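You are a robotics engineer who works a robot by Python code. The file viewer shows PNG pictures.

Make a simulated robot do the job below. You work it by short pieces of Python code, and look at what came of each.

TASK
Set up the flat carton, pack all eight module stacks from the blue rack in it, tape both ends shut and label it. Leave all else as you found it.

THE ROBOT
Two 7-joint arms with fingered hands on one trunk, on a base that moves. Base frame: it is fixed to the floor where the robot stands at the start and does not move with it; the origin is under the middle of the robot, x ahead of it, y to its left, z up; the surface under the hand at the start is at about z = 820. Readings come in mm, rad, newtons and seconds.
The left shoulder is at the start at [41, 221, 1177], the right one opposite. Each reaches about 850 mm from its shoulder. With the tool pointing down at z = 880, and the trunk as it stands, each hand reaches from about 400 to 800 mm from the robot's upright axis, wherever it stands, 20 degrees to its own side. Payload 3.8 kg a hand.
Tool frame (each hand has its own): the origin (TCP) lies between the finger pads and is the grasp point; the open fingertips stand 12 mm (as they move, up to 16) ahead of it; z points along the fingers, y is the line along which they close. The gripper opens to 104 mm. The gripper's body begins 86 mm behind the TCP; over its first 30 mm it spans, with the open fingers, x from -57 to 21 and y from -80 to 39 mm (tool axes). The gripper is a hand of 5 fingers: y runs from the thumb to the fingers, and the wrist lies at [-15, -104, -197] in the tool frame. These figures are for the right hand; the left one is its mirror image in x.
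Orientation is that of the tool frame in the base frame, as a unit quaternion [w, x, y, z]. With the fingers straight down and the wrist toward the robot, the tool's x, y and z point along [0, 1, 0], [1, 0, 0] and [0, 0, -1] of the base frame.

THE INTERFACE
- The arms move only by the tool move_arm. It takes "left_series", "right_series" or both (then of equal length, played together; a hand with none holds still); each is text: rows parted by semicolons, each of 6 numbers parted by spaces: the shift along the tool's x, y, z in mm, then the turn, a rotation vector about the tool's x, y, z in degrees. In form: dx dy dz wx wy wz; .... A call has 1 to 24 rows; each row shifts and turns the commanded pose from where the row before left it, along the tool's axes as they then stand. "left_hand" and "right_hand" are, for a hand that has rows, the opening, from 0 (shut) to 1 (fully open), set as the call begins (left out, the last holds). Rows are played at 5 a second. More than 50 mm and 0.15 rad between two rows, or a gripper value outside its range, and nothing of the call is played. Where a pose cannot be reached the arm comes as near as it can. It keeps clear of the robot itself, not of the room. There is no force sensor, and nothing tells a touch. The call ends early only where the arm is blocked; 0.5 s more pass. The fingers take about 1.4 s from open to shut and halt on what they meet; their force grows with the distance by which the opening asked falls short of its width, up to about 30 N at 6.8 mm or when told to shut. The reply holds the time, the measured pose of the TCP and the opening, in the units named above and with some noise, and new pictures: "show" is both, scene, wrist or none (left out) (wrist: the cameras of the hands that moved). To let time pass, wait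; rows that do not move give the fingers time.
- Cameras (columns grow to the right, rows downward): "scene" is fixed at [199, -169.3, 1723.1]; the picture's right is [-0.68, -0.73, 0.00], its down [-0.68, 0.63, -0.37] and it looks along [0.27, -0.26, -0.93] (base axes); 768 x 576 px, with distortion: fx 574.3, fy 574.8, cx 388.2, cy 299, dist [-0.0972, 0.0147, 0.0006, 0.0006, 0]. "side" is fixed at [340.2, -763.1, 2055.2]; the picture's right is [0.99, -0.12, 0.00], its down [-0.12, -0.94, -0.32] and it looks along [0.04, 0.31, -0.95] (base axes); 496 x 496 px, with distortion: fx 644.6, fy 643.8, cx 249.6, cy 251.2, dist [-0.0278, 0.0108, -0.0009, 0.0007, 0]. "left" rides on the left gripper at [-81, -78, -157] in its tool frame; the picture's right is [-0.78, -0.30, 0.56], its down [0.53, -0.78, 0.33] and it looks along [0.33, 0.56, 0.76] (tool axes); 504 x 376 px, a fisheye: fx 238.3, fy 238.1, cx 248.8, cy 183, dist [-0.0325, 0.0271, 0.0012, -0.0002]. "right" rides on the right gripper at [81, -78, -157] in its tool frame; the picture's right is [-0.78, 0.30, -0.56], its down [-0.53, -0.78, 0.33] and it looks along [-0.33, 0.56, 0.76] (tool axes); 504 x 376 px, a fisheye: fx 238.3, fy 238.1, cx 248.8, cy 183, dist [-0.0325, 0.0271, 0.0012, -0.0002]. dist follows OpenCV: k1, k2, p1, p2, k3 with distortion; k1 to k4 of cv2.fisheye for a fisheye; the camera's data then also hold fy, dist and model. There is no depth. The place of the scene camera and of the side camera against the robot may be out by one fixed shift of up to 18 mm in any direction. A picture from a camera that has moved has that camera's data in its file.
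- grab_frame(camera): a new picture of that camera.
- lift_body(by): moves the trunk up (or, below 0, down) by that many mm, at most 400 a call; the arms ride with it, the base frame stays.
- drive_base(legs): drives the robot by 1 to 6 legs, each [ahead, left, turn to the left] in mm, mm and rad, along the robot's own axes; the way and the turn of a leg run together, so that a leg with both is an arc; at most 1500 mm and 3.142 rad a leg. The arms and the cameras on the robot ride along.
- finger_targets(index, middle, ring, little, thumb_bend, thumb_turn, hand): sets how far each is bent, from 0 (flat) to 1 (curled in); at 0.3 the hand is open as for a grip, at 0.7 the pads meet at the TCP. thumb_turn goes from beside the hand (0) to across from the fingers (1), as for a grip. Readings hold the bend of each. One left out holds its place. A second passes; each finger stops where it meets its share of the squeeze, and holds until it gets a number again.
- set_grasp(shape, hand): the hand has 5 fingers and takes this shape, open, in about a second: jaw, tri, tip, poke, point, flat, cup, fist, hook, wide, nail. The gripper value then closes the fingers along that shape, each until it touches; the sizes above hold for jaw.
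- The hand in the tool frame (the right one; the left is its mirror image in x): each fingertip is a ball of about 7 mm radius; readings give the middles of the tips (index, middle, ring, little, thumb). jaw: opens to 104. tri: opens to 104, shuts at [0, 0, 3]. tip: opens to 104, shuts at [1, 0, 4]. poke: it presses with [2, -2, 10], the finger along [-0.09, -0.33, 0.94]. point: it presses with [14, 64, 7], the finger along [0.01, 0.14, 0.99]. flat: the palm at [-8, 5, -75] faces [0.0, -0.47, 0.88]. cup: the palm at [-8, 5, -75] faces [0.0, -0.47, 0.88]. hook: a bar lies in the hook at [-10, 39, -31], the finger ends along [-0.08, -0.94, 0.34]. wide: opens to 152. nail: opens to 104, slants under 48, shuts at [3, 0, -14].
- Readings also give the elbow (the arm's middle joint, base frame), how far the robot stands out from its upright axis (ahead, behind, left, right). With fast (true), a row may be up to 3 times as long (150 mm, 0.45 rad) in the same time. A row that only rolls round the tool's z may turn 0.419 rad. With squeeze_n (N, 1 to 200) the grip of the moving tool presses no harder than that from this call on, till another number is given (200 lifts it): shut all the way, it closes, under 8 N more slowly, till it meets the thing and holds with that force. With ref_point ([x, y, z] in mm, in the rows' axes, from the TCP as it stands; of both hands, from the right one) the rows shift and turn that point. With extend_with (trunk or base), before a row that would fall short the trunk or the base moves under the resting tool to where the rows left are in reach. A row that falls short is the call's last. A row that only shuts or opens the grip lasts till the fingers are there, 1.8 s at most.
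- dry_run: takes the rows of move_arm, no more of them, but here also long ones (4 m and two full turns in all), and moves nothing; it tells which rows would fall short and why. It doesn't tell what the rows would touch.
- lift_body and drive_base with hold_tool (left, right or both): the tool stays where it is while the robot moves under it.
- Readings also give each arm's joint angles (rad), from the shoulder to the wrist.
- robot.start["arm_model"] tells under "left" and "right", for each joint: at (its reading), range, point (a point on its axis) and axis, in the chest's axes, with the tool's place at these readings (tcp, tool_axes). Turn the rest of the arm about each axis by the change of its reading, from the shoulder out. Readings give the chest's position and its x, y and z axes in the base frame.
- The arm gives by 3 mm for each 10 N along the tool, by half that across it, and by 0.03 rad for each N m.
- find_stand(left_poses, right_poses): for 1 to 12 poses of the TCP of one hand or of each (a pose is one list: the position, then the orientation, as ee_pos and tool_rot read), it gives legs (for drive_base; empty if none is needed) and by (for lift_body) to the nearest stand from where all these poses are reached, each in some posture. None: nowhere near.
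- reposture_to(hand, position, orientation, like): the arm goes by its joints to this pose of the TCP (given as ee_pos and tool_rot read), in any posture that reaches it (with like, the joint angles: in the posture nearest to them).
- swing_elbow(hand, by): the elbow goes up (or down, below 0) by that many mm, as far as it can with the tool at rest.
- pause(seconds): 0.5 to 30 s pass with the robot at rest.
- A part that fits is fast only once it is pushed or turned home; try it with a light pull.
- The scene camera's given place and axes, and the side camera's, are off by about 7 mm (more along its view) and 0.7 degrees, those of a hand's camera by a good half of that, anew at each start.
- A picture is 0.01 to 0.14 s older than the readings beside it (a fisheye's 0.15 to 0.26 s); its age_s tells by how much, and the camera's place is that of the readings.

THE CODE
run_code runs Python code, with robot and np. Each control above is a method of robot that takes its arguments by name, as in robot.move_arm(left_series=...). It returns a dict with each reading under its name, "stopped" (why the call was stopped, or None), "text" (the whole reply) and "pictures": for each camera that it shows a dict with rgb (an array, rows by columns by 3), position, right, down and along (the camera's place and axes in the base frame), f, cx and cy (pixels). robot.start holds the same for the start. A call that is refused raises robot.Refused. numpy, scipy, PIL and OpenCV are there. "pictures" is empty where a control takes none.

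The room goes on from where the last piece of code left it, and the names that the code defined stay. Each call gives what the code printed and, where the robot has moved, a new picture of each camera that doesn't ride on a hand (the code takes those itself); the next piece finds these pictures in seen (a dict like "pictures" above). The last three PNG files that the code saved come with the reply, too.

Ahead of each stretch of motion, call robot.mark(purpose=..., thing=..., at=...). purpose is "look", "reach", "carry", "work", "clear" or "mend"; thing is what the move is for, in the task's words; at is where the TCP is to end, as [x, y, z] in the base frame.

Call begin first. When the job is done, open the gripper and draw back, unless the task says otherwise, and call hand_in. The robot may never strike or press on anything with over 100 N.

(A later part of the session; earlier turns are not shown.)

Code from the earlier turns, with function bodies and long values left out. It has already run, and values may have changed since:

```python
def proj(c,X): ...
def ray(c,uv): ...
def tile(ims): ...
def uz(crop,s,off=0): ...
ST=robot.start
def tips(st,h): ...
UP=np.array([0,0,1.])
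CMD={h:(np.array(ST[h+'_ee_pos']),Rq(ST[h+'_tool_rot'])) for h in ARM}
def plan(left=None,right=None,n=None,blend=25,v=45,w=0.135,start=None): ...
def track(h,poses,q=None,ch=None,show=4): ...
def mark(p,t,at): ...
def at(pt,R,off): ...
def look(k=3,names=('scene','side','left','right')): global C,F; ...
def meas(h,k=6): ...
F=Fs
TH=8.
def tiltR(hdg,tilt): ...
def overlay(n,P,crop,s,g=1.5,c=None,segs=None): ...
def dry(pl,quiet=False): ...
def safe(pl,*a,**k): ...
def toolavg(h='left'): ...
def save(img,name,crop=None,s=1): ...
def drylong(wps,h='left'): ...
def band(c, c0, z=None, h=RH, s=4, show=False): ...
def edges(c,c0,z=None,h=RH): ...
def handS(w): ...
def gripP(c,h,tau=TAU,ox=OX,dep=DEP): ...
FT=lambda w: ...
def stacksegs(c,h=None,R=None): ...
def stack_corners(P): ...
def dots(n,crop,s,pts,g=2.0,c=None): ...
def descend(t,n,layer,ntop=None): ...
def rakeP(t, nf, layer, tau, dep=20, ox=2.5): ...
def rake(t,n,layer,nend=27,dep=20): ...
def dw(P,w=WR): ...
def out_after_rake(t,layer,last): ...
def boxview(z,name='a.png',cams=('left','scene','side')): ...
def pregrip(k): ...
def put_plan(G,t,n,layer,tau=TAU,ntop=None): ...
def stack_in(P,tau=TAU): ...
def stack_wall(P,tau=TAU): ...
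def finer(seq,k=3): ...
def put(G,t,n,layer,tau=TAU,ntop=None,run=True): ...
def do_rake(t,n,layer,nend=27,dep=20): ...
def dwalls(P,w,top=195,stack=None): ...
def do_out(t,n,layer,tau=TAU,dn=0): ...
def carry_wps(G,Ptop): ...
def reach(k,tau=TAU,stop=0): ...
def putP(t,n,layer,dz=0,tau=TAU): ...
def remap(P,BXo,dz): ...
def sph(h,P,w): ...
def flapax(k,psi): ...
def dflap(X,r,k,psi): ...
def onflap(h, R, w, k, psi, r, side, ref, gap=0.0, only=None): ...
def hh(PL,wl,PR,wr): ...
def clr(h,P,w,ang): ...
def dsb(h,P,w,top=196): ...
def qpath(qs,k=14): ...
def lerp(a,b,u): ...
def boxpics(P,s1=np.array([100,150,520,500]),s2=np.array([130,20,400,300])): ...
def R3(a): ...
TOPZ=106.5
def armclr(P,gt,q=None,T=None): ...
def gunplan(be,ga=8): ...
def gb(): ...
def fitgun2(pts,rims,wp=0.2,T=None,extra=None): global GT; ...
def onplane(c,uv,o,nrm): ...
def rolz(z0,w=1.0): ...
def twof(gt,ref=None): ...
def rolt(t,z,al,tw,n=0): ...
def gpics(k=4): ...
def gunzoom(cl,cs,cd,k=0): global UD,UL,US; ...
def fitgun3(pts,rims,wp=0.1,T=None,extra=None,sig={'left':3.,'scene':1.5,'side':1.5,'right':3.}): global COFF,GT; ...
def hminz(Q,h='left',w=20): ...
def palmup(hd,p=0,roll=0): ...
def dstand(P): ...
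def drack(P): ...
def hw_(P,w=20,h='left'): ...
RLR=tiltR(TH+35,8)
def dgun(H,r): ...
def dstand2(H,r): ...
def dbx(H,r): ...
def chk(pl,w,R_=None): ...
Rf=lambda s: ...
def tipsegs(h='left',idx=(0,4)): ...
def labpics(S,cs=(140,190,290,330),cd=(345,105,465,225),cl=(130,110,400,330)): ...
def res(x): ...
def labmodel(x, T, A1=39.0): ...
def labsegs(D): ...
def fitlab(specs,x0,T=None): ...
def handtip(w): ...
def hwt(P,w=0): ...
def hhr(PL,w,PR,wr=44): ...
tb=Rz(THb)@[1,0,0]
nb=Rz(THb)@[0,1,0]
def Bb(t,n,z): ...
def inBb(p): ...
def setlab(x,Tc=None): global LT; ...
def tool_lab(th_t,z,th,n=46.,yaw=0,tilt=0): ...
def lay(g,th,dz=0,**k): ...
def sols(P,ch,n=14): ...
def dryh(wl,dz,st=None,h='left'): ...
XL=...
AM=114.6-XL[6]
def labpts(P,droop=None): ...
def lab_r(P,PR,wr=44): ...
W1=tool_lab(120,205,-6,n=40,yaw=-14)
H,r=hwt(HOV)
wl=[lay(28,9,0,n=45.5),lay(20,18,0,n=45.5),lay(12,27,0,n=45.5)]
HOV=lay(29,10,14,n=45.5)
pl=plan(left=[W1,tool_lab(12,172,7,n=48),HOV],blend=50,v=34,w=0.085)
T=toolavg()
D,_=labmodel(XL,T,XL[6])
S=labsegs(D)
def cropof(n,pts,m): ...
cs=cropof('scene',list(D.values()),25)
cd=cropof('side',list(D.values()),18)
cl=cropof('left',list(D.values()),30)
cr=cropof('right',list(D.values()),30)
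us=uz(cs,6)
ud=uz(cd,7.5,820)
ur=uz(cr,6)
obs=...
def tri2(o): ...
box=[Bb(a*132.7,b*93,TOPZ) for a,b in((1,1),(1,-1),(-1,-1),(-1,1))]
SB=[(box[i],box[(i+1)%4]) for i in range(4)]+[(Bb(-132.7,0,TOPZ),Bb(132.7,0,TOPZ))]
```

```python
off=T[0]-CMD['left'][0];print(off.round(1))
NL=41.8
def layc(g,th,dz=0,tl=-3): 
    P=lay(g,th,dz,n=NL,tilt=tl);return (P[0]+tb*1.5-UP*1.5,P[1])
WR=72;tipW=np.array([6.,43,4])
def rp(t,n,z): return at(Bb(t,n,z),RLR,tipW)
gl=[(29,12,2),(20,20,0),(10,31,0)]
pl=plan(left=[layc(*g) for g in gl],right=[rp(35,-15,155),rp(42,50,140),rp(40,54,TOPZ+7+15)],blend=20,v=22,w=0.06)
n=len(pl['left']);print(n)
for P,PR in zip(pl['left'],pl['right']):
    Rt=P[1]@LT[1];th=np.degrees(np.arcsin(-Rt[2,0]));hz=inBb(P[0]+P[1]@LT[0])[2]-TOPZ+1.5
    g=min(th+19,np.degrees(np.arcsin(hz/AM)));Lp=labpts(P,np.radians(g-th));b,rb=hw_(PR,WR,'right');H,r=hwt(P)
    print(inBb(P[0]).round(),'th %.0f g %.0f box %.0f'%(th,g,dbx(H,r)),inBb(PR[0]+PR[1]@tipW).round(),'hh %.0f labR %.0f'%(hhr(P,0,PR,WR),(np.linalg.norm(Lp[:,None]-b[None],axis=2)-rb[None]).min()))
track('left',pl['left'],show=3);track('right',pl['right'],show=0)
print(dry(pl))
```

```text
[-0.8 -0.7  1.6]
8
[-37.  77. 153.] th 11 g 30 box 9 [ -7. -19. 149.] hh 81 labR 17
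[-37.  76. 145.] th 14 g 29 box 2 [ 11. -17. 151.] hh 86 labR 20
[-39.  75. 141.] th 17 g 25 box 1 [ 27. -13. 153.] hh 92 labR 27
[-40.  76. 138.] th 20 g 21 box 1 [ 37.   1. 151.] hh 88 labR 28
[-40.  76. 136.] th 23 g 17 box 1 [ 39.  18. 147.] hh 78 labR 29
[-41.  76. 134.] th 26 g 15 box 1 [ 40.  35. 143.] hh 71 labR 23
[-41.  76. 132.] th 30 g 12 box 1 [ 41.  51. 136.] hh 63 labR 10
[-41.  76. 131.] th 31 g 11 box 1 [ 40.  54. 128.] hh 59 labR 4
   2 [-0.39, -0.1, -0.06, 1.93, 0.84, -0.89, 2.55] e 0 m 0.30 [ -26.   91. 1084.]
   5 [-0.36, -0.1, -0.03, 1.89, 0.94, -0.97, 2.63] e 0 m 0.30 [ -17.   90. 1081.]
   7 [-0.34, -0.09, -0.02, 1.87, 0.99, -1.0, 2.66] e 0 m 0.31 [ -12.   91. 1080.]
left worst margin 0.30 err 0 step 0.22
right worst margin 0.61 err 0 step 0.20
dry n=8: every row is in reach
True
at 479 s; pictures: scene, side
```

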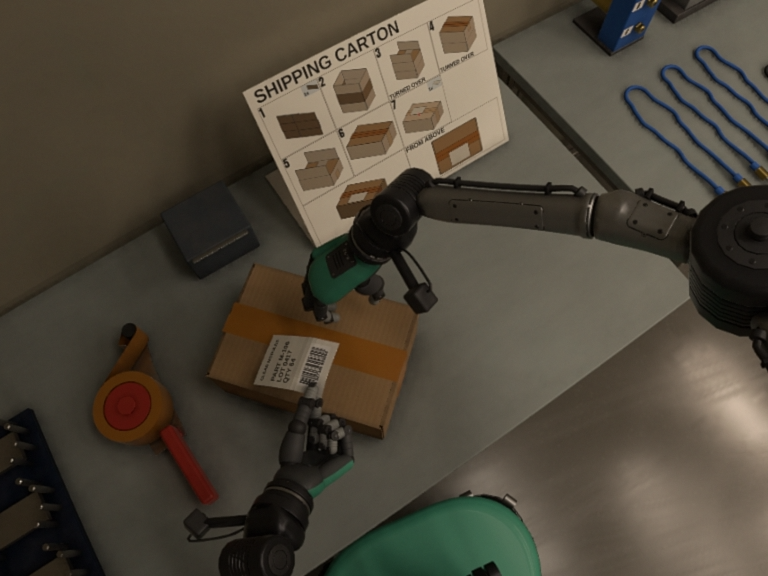

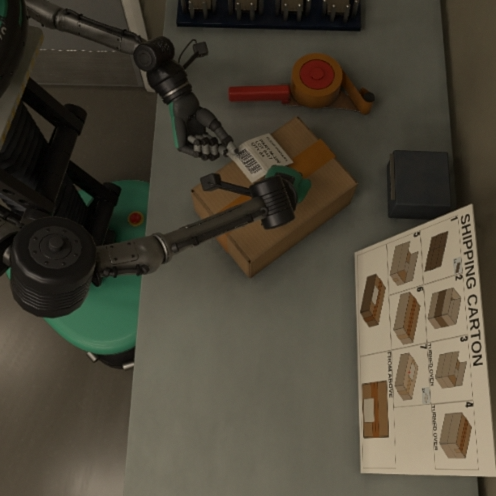

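```python
RP2=tiltR(TH+52,8)
def rp(t,n,z,R=None): return at(Bb(t,n,z),RP2 if R is None else R,tipW)
def layc(g,th,dz=0,tl=-1): 
    P=lay(g,th,dz,n=NL,tilt=tl);return (P[0]+tb*1.5-UP*1.5,P[1])
NL=41.2
gl=[(30,14,1),(21,23,0),(9,35,0)]
pl=plan(left=[layc(*g) for g in gl],right=[rp(32,-15,155,tiltR(TH+44,8)),rp(40,45,142),rp(38,54,TOPZ+7+14)],blend=20,v=20,w=0.055)
n=len(pl['left']);print(n)
for P,PR in zip(pl['left'],pl['right']):
    Rt=P[1]@LT[1];th=np.degrees(np.arcsin(-Rt[2,0]));hz=inBb(P[0]+P[1]@LT[0])[2]-TOPZ+1.5
    g=min(th+19,np.degrees(np.arcsin(hz/AM)));Lp=labpts(P,np.radians(g-th));b,rb=hw_(PR,WR,'right');H,r=hwt(P)
    print(inBb(P[0]).round(),'th %.0f g %.0f box %.0f'%(th,g,dbx(H,r)),inBb(PR[0]+PR[1]@tipW).round(),'hh %.0f labR %.0f'%(hhr(P,0,PR,WR),(np.linalg.norm(Lp[:,None]-b[None],axis=2)-rb[None]).min()))
track('left',pl['left'],show=3)
track('right',pl['right']+plan(right=[rp(38,54,111),rp(-45,65,111),rp(-45,25,111),rp(40,25,111),rp(0,-60,220)],start={'right':pl['right'][-1]})['right'],show=6)
print(dry(pl))
```

```text
9
[-37.  77. 155.] th 12 g 31 box 11 [ -9. -19. 149.] hh 79 labR 16
[-36.  75. 148.] th 15 g 31 box 6 [  5. -18. 151.] hh 82 labR 18
[-37.  75. 145.] th 18 g 27 box 4 [ 19. -16. 153.] hh 88 labR 24
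[-38.  75. 143.] th 21 g 24 box 3 [ 30.  -9. 153.] hh 89 labR 27
[-39.  75. 141.] th 24 g 20 box 3 [ 35.   5. 151.] hh 82 labR 28
[-39.  75. 139.] th 27 g 17 box 2 [ 37.  21. 147.] hh 73 labR 32
[-40.  75. 136.] th 30 g 14 box 2 [ 39.  37. 142.] hh 67 labR 32
[-40.  75. 134.] th 34 g 11 box 1 [ 39.  50. 134.] hh 62 labR 23
[-40.  75. 133.] th 35 g 10 box 1 [ 38.  54. 128.] hh 61 labR 18
   2 [-0.38, -0.13, -0.05, 1.96, 0.77, -0.95, 2.61] e 0 m 0.27 [ -26.   82. 1084.]
   5 [-0.35, -0.13, -0.01, 1.91, 0.87, -1.03, 2.68] e 0 m 0.27 [ -17.   80. 1082.]
   8 [-0.32, -0.12, 0.01, 1.87, 0.95, -1.08, 2.74] e 0 m 0.26 [  -8.   81. 1079.]
left worst margin 0.26 err 0 step 0.19
   5 [1.15, 0.11, -1.34, 0.82, 1.61, -1.18, -1.15] e 0 m 0.51 [ 166. -418. 1250.]
   11 [0.96, 0.38, -1.27, 1.26, 1.46, -1.17, -1.07] e 0 m 0.79 [ 105. -482. 1209.]
   17 [1.23, 0.19, -1.15, 0.75, 1.58, -1.42, -1.32] e 0 m 0.59 [ 166. -445. 1278.]
right worst margin 0.45 err 0 step 0.31
dry n=9: every row is in reach
True
at 479 s; pictures: scene, side
```

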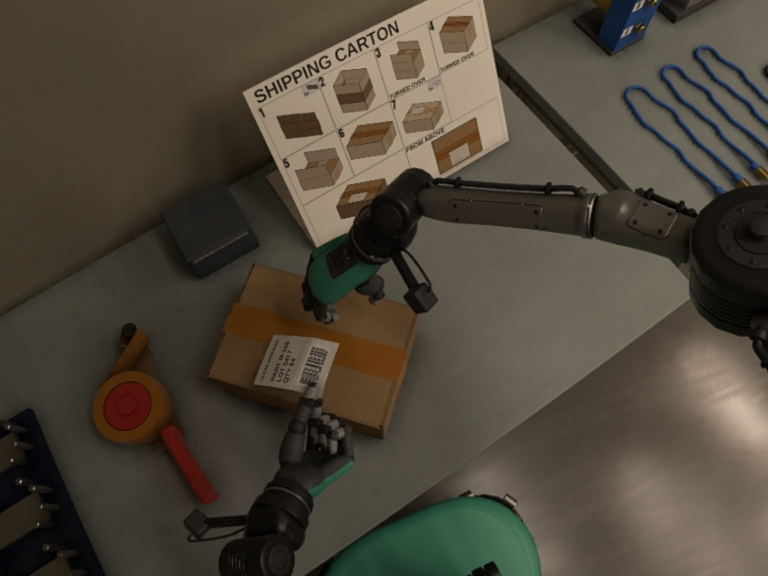

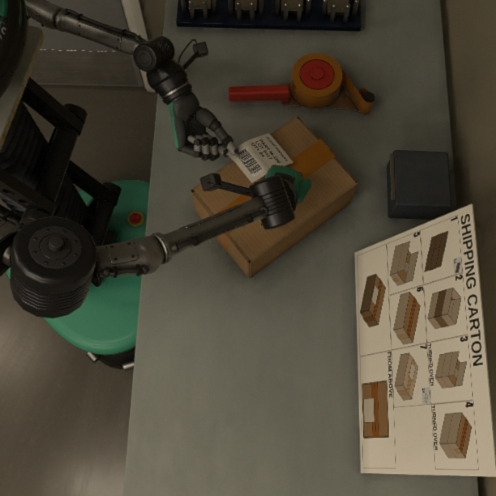

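```python
gl=[(30,14,1),(21,24,0),(11,35,0)]
pl=plan(left=[layc(*g) for g in gl],right=[rp(32,-15,155,tiltR(TH+44,8)),rp(40,45,142),rp(38,54,TOPZ+7+14)],blend=20,v=20,w=0.055)
mark('carry','label',pl['left'][-1][0])
safe(pl,rh=WR/104)
print(ST['left_joint angles'],ST['right_fingertips'],ST['right_width'])
look(6)
T=toolavg()
tgt=[Bb(a*57.3,45.5+b*38.7,TOPZ+.5) for a,b in((1,1),(1,-1),(-1,-1),(-1,1))];SG=[(tgt[i],tgt[(i+1)%4]) for i in range(4)]+SB
cs=(215,290,385,440);cd=(200,105,330,215);cl=(190,110,400,270);cr=(120,100,330,290)
def pics():
    save(tile([overlay('scene',None,cs,5.5,1.6,segs=SG),overlay('side',None,cd,7,1.5,segs=SG)]),'a.png')
    save(overlay('left',None,cl,6,1.6,segs=SG),'b.png');save(overlay('right',None,cr,6,1.6,segs=SG),'c.png')
pics()
print([inBb(p).round(1) for p in tips('right')],[inBb(p).round(1) for p in tips('left')])
```

```text
left tcp [ 386.8 -206.   959.6] err [-0.8  0.4  3.5] rot [ 0.  -0.  -0.1] w 0.0 q [-0.31, 0.1, -0.13, 1.88, 1.05, -0.92, 2.87]
right tcp [ 467.  -227.7  959.3] err [ 2.  -0.1  1.4] rot [-0.3 -0.2  0.1] w 71.0 q [1.34, 0.06, -1.85, 0.83, 2.1, -0.96, -1.23]
[-0.311, 0.101, -0.127, 1.881, 1.054, -0.916, 2.871] [[6.5, 42.2, 3.7], [-10.7, 42.9, 4.2], [-25.7, 43.0, 0.9], [-41.8, 45.2, -13.4], [-0.5, -43.9, 2.2]] 71.0
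Traceback (most recent call last):
  File "code366", line 14, in <module>
    print([inBb(p).round(1) for p in tips('right')],[inBb(p).round(1) for p in tips('left')])
                                     ~~~~^^^^^^^^^
TypeError: tips() missing 1 required positional argument: 'h'
at 481 s; pictures: scene, side, a.png, b.png, c.png
```

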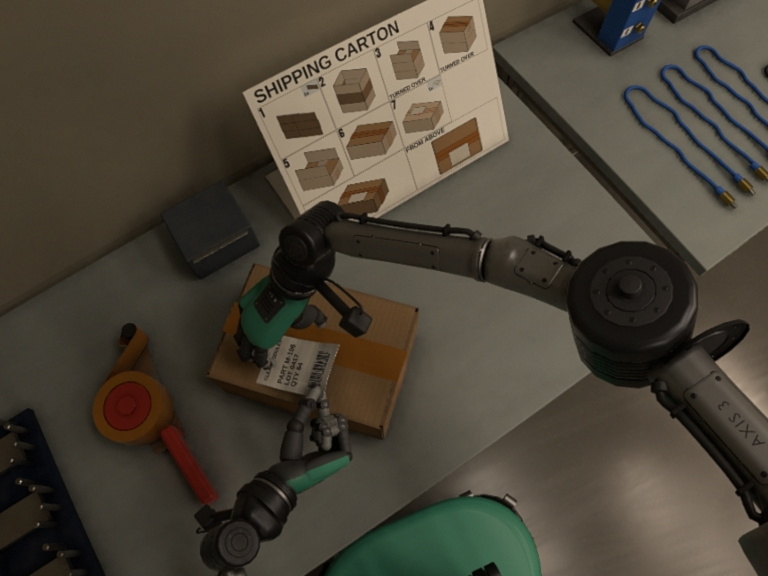

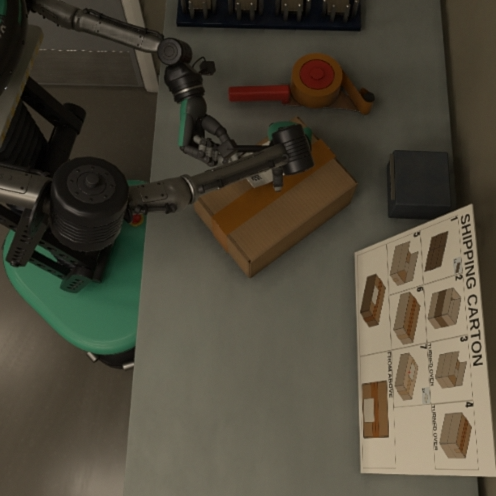

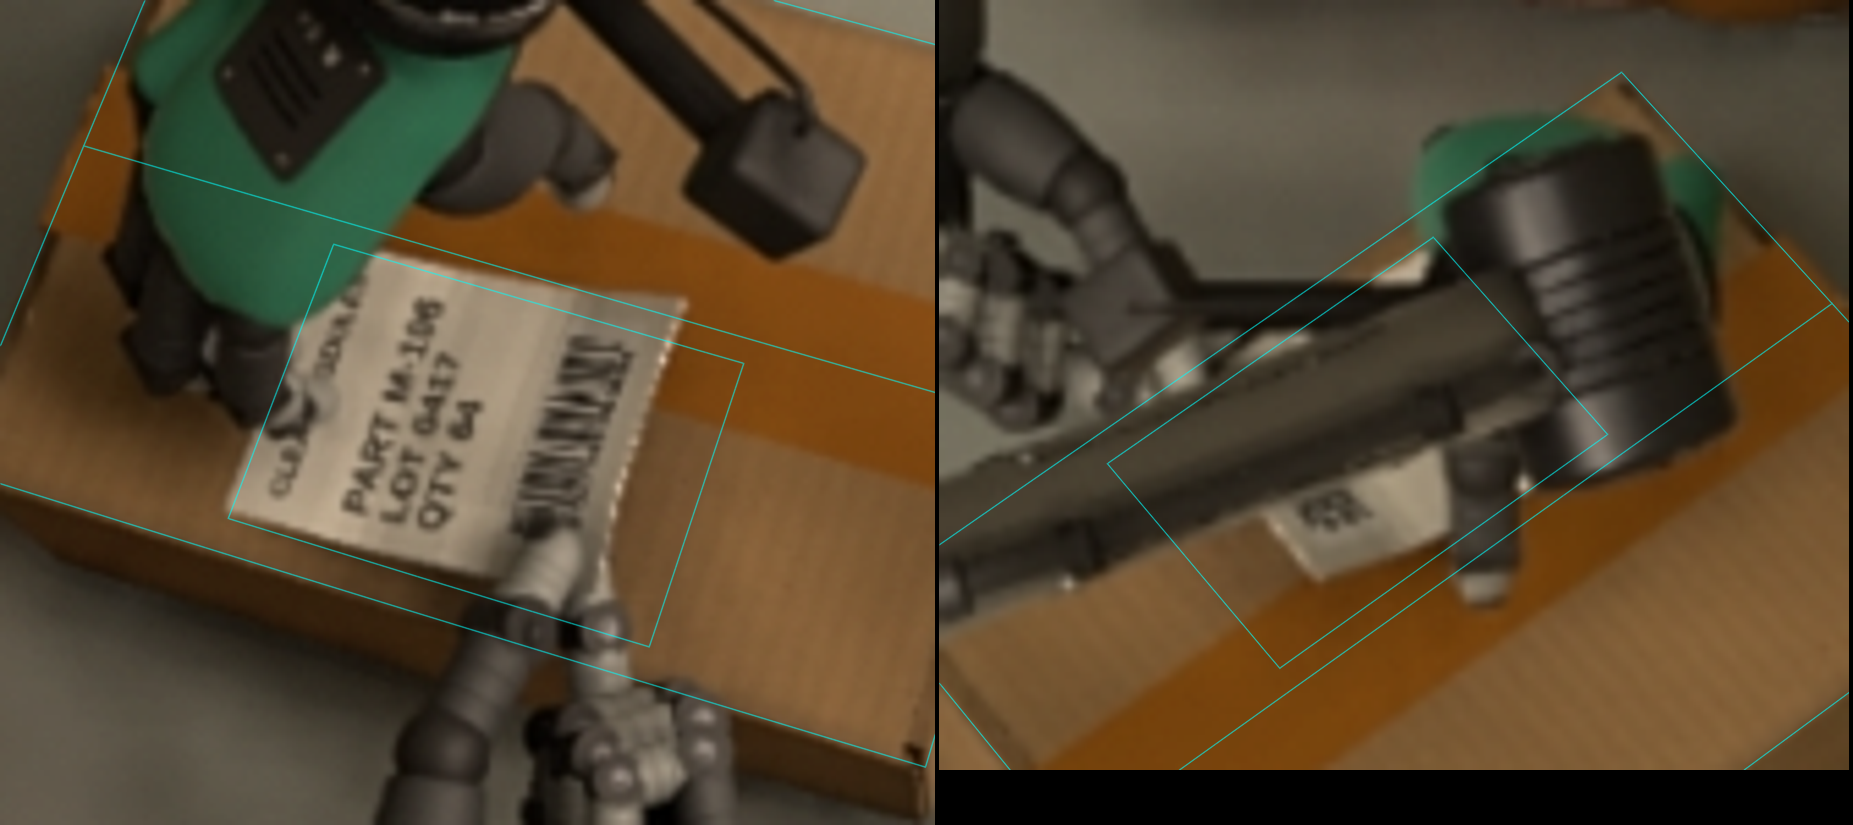

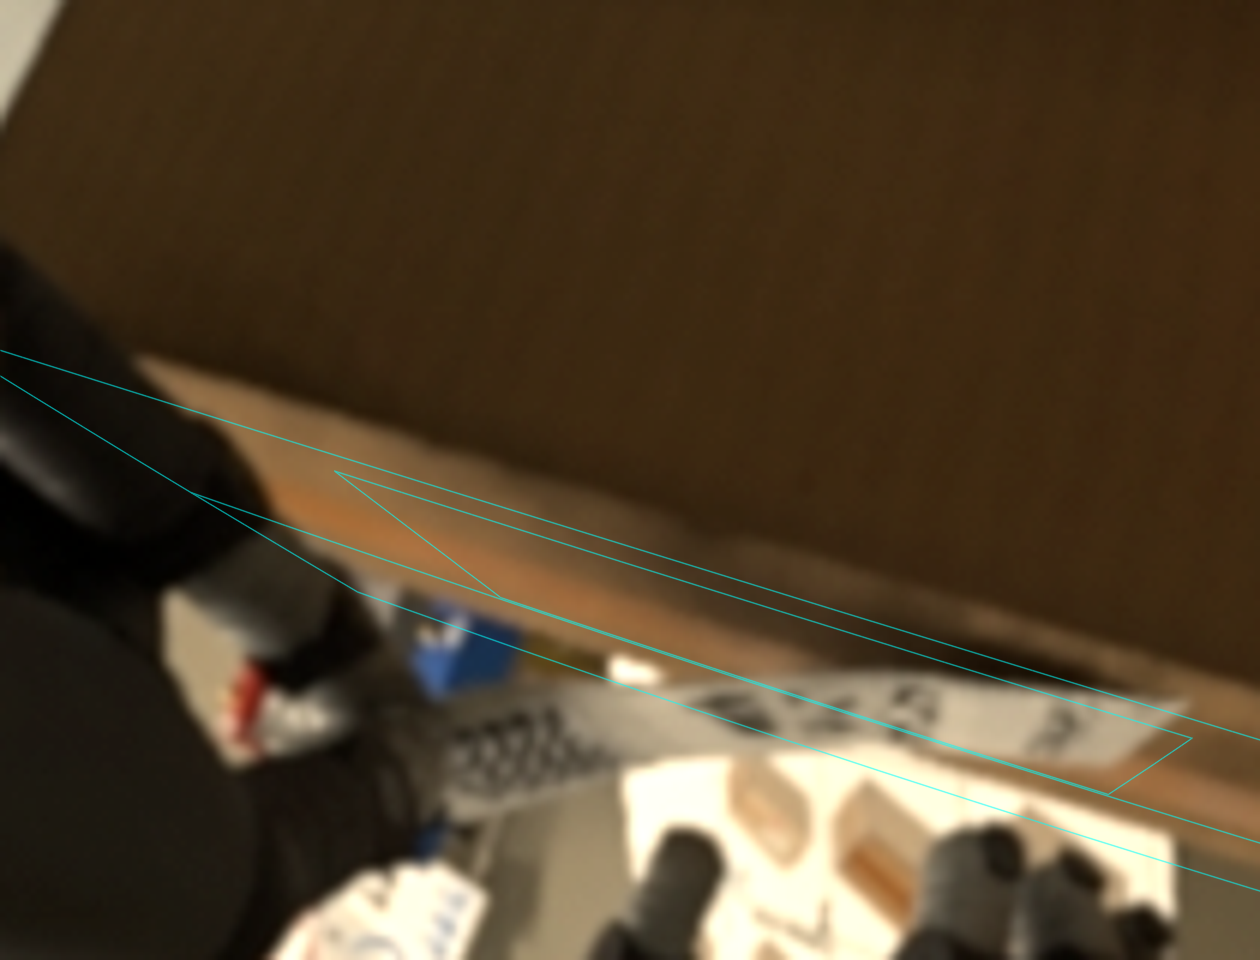

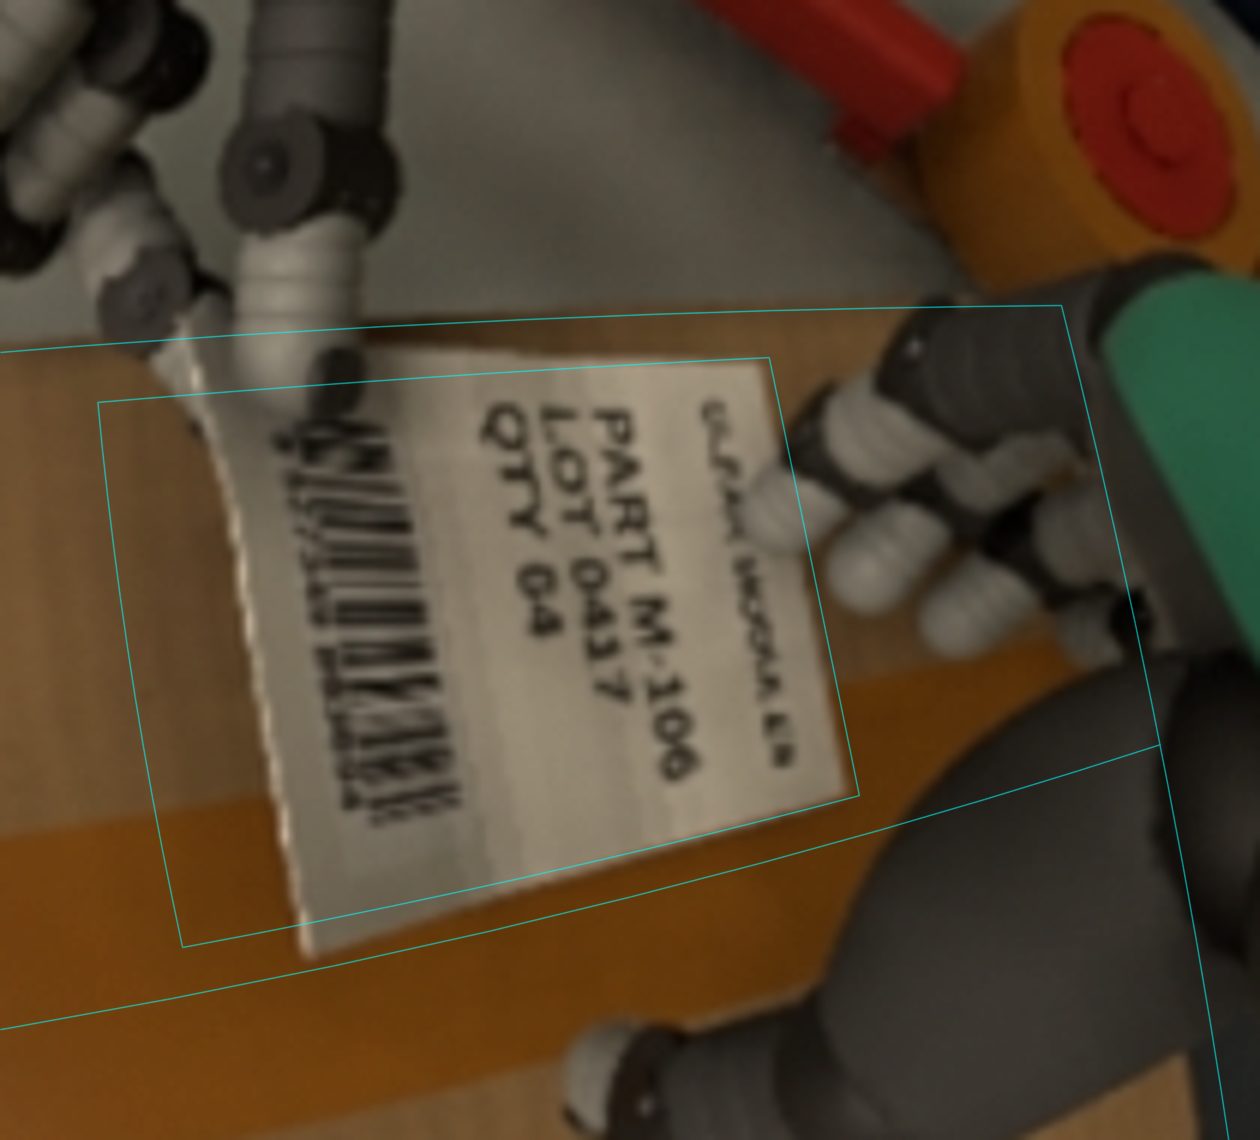

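```python
def tipz(h='right',k=20):
    p,R=meas(h,k)[:2];return np.array([inBb(p+R@np.array(t)) for t in ST[h+'_fingertips']]).round(1),(p-CMD[h][0]).round(1)
a,e0=tipz();print(a,e0)
P=rp(38,52,111.0);P=(P[0]-e0*[0,0,1],P[1])
mark('work','label',P[0])
safe(plan(right=[P],v=8,n=3))
a,e=tipz();print(a,e,ST['right_fingertips'])
look(6);pics()
```

```text
[[ 38.1  53.  128.6]
 [ 51.9  42.8 128.1]
 [ 64.   33.9 131.4]
 [ 79.2  27.2 145.3]
 [ -9.5 -17.8 142.5]] [ 1.1 -0.1  0.9]
right tcp [ 467.8 -230.   943.4] err [ 1.8 -0.7  2.9] rot [ 0.  -0.2 -0.1] w 70.9 q [1.29, 0.04, -1.84, 0.76, 2.1, -0.96, -1.27]
[[ 37.7  51.1 112.5]
 [ 51.8  40.9 112.9]
 [ 63.9  32.  116.1]
 [ 79.   25.2 130. ]
 [ -9.6 -19.7 126.7]] [ 1.  -0.1  2.8] [[6.7, 42.1, 4.6], [-10.7, 42.9, 4.2], [-25.7, 43.0, 0.9], [-41.8, 45.2, -13.4], [-0.5, -43.9, 2.2]]
at 482 s; pictures: scene, side, a.png, b.png, c.png
```

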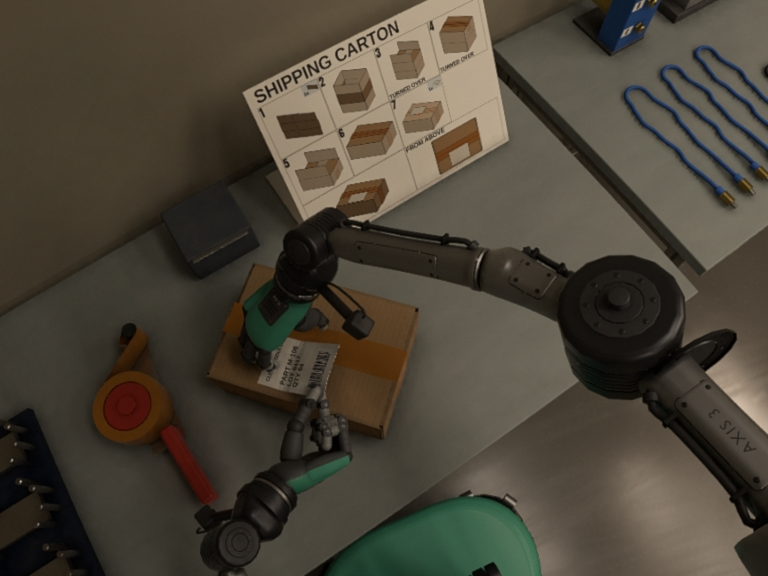

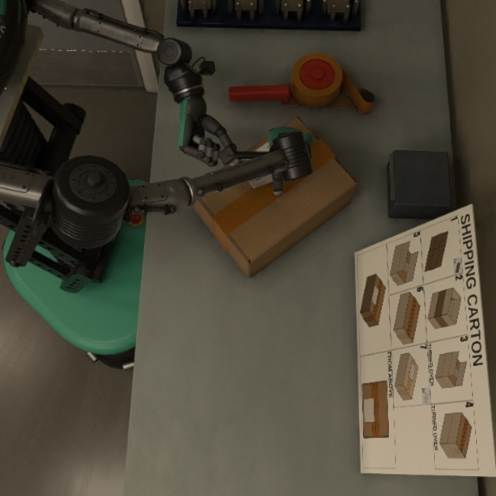

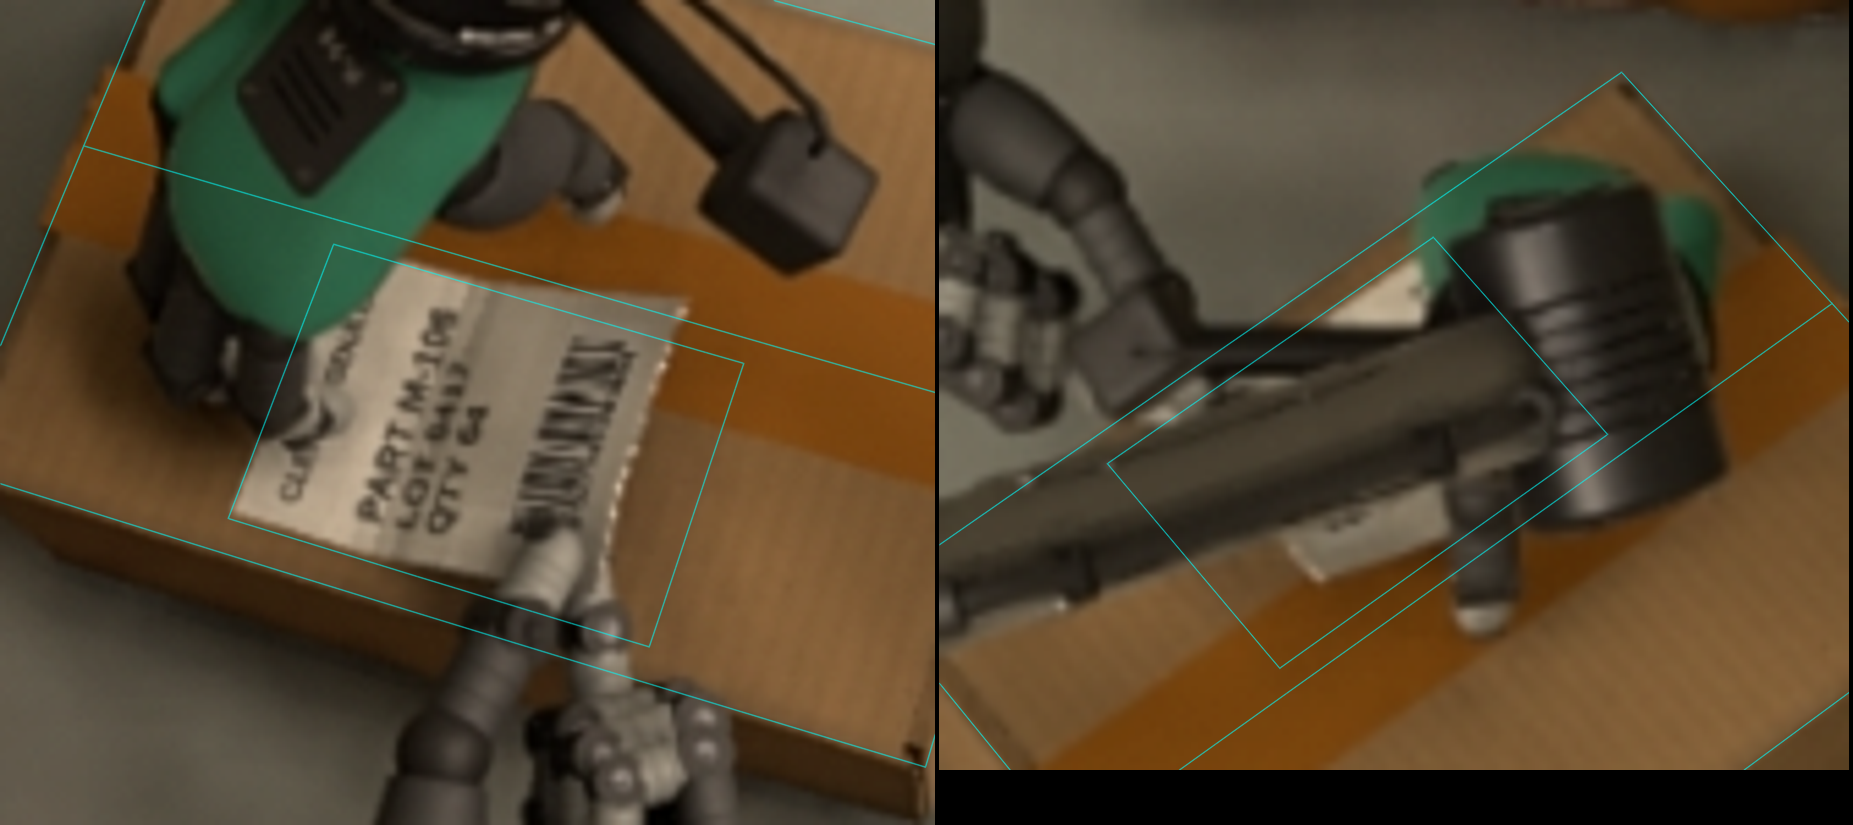

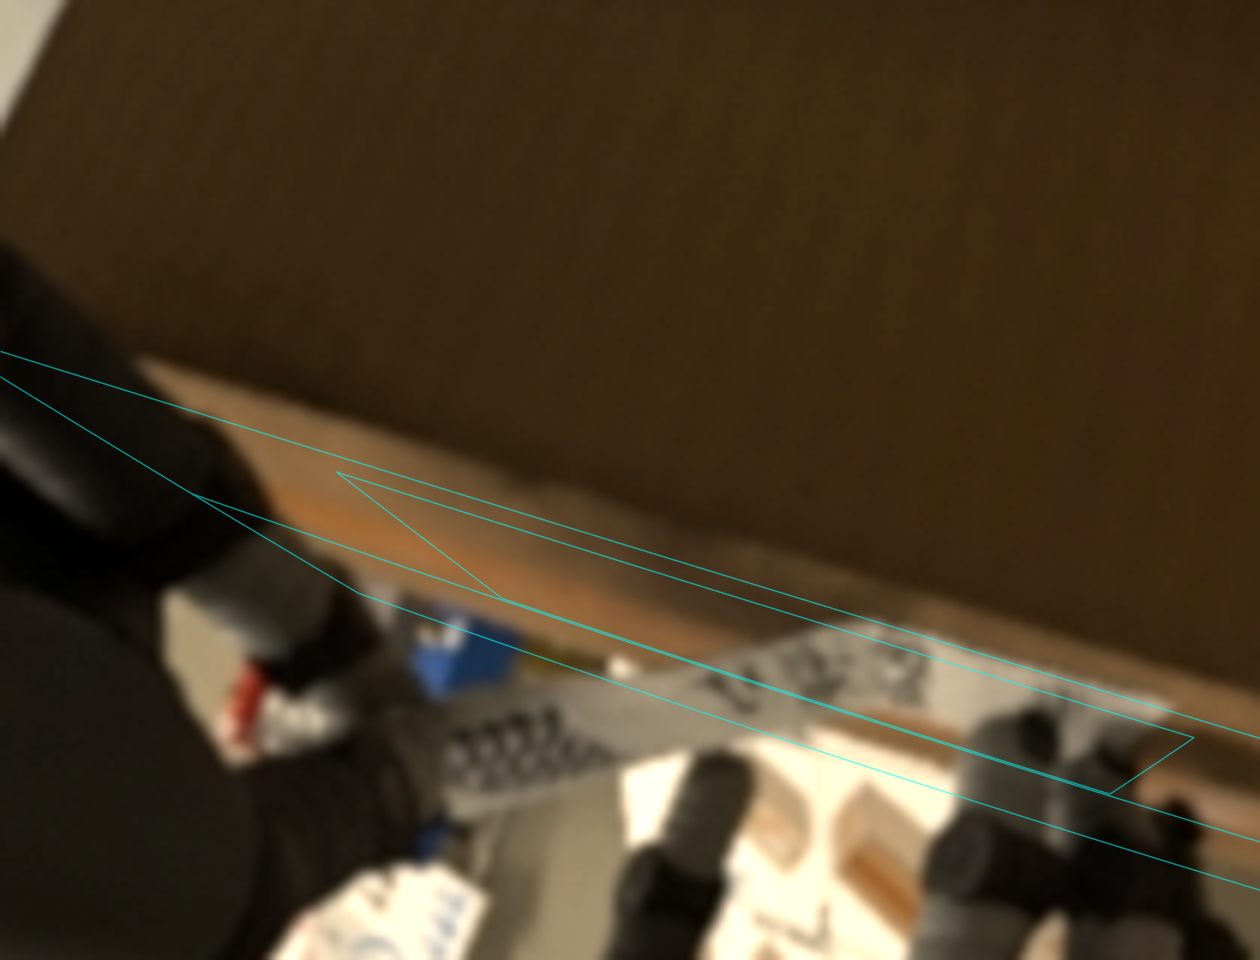

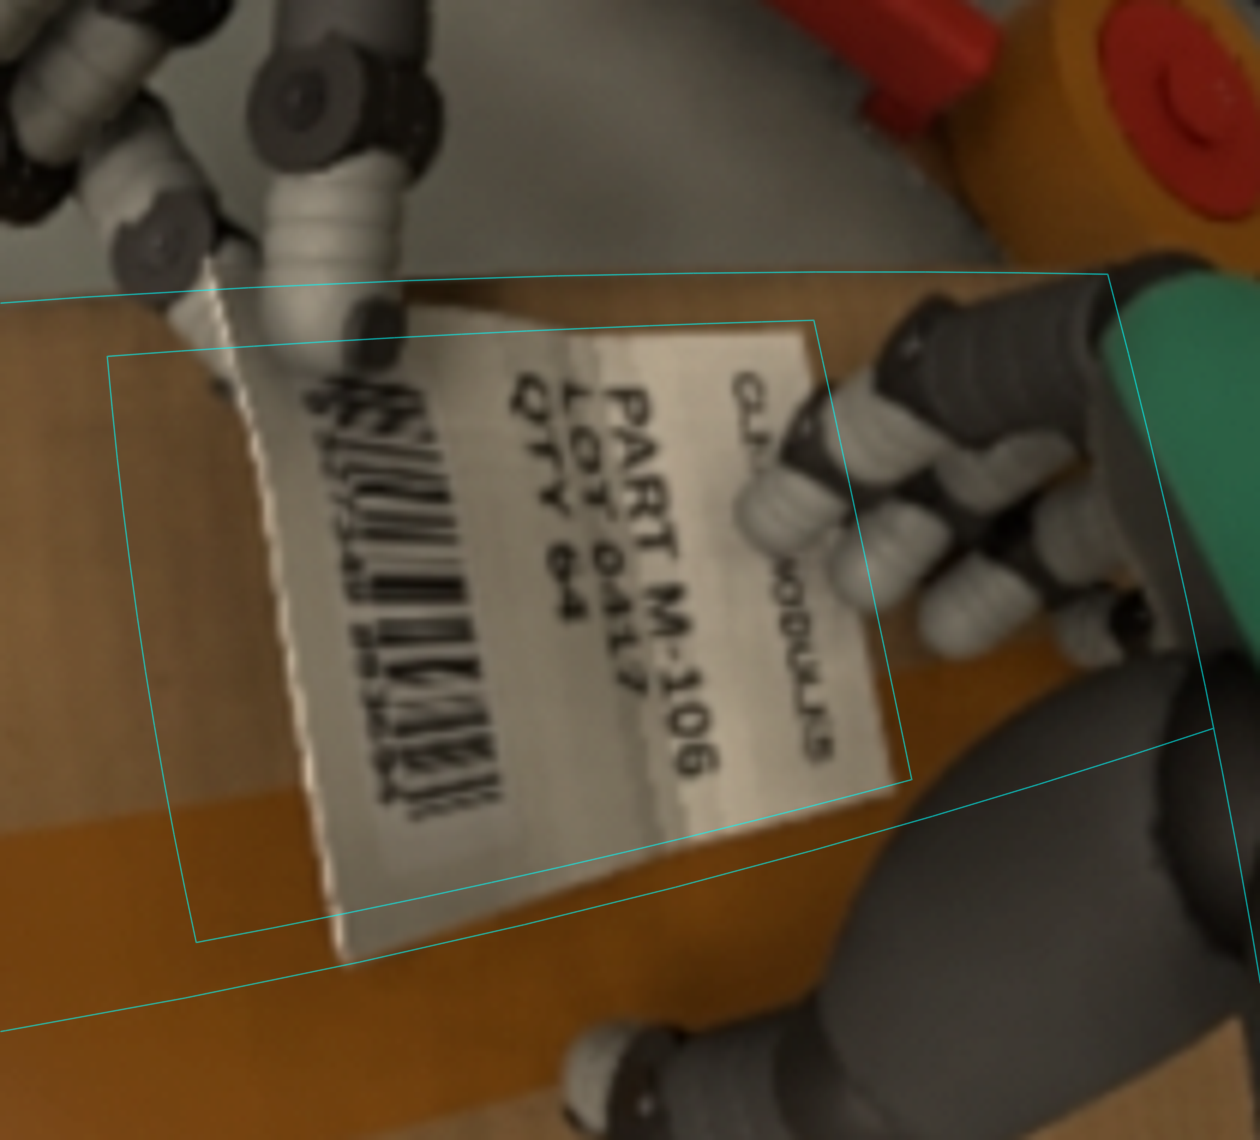

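```python
p,R=CMD['left']
wl=[(p+UP*3+tb*1,R),(p+UP*4+nb*28+tb*1,R),(p+UP*22+nb*85+tb*15,R)]
pl=plan(left=wl,blend=8,v=18)
pl['left']=[(p+UP*2+tb*.5,R),(p+UP*3+tb*1,R)]+pl['left']
for P in pl['left']:
    H,r=hwt(P,14);print(inBb(P[0]).round(),'box %.0f gun %.0f rack %.0f hh %.0f'%(dbx(H,r),dgun(H,r),drack(H,r),hhr(P,14,CMD['right'],WR)))
track('left',pl['left'],show=3);print(dry(pl))
```

```text
Traceback (most recent call last):
  File "code368", line 6, in <module>
    H,r=hwt(P,14);print(inBb(P[0]).round(),'box %.0f gun %.0f rack %.0f hh %.0f'%(dbx(H,r),dgun(H,r),drack(H,r),hhr(P,14,CMD['right'],WR)))
                                                                                                     ~~~~~^^^^^
TypeError: drack() takes 1 positional argument but 2 were given
at 482 s; pictures: none, as the robot has not moved
```

```python
for P in pl['left']:
    H,r=hwt(P,14);print(inBb(P[0]).round(),'box %.0f gun %.0f hh %.0f'%(dbx(H,r),dgun(H,r),hhr(P,14,CMD['right'],WR)),'ymax %.0f zmin %.0f'%((H[:,1]+r).max(),(H[:,2]-r).min()))
track('left',pl['left'],show=3);print(dry(pl))
```

```text
[-39.  75. 138.] box 1 gun 98 hh 58 ymax 25 zmin 923
[-39.  75. 139.] box 2 gun 99 hh 57 ymax 25 zmin 924
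[-39.  82. 139.] box 6 gun 100 hh 59 ymax 32 zmin 924
[-39.  97. 139.] box 11 gun 104 hh 65 ymax 45 zmin 925
[-36. 112. 142.] box 21 gun 111 hh 70 ymax 58 zmin 927
[-33. 126. 147.] box 33 gun 120 hh 76 ymax 72 zmin 932
[-30. 140. 151.] box 46 gun 131 hh 84 ymax 86 zmin 936
[-26. 154. 156.] box 60 gun 141 hh 94 ymax 100 zmin 941
[-25. 160. 158.] box 66 gun 147 hh 98 ymax 106 zmin 943
   2 [-0.33, -0.1, 0.01, 1.89, 0.97, -1.08, 2.75] e 0 m 0.25 [ -10.   89. 1083.]
   5 [-0.43, -0.06, 0.08, 1.99, 1.05, -1.13, 2.72] e 0 m 0.28 [ -33.  110. 1090.]
   8 [-0.5, -0.02, 0.14, 2.07, 1.12, -1.17, 2.71] e 0 m 0.29 [ -47.  129. 1097.]
left worst margin 0.20 err 0 step 0.13
dry n=9: every row is in reach
True
at 482 s; pictures: scene, side
```

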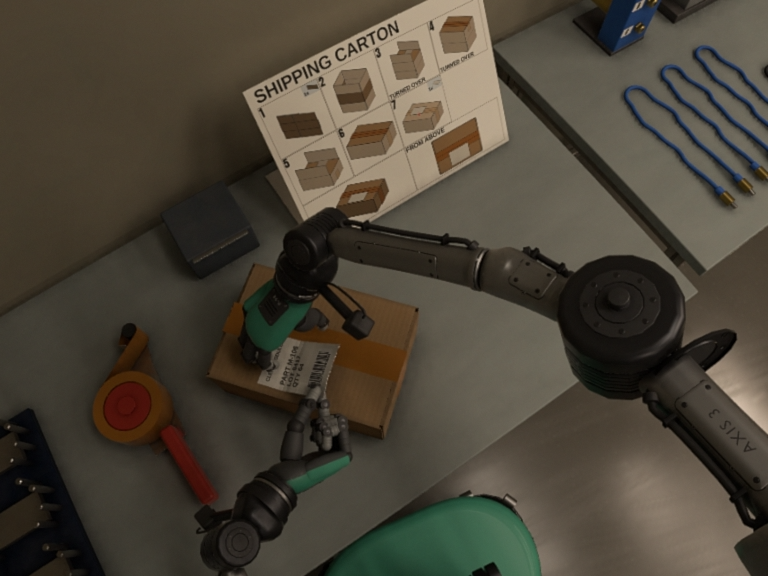

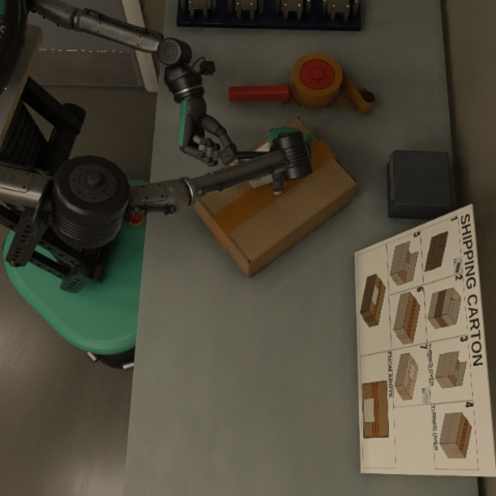

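```python
mark('clear','label',pl['left'][-1][0])
safe({'left':pl['left'][:2]},lh=0.13)
print(ST['left_width'],ST['left_fingertips'])
if ST['left_width']>7: safe({'left':pl['left'][2:]})
look(6);cl=(170,110,400,280);pics();print(tipz())
```

```text
left tcp [ 388.9 -206.3  962.2] err [ 0.4 -0.4  3.1] rot [ 0.1 -0.2 -0. ] w 6.2 q [-0.3, 0.1, -0.13, 1.89, 1.05, -0.92, 2.88]
6.2 [[-1.4, 7.1, 4.2], [8.5, -1.3, -57.6], [25.2, -4.6, -66.0], [36.7, -6.4, -69.5], [-0.5, -10.9, 3.1]]
(array([[ 39.8,  51.5, 113.5],
       [ 52.3,  41.3, 112.7],
       [ 64.4,  32.4, 116. ],
       [ 79.5,  25.6, 129.9],
       [ -9.1, -19.5, 126.3]]), array([1.3, 0.4, 2.6]))
at 483 s; pictures: scene, side, a.png, b.png, c.png
```

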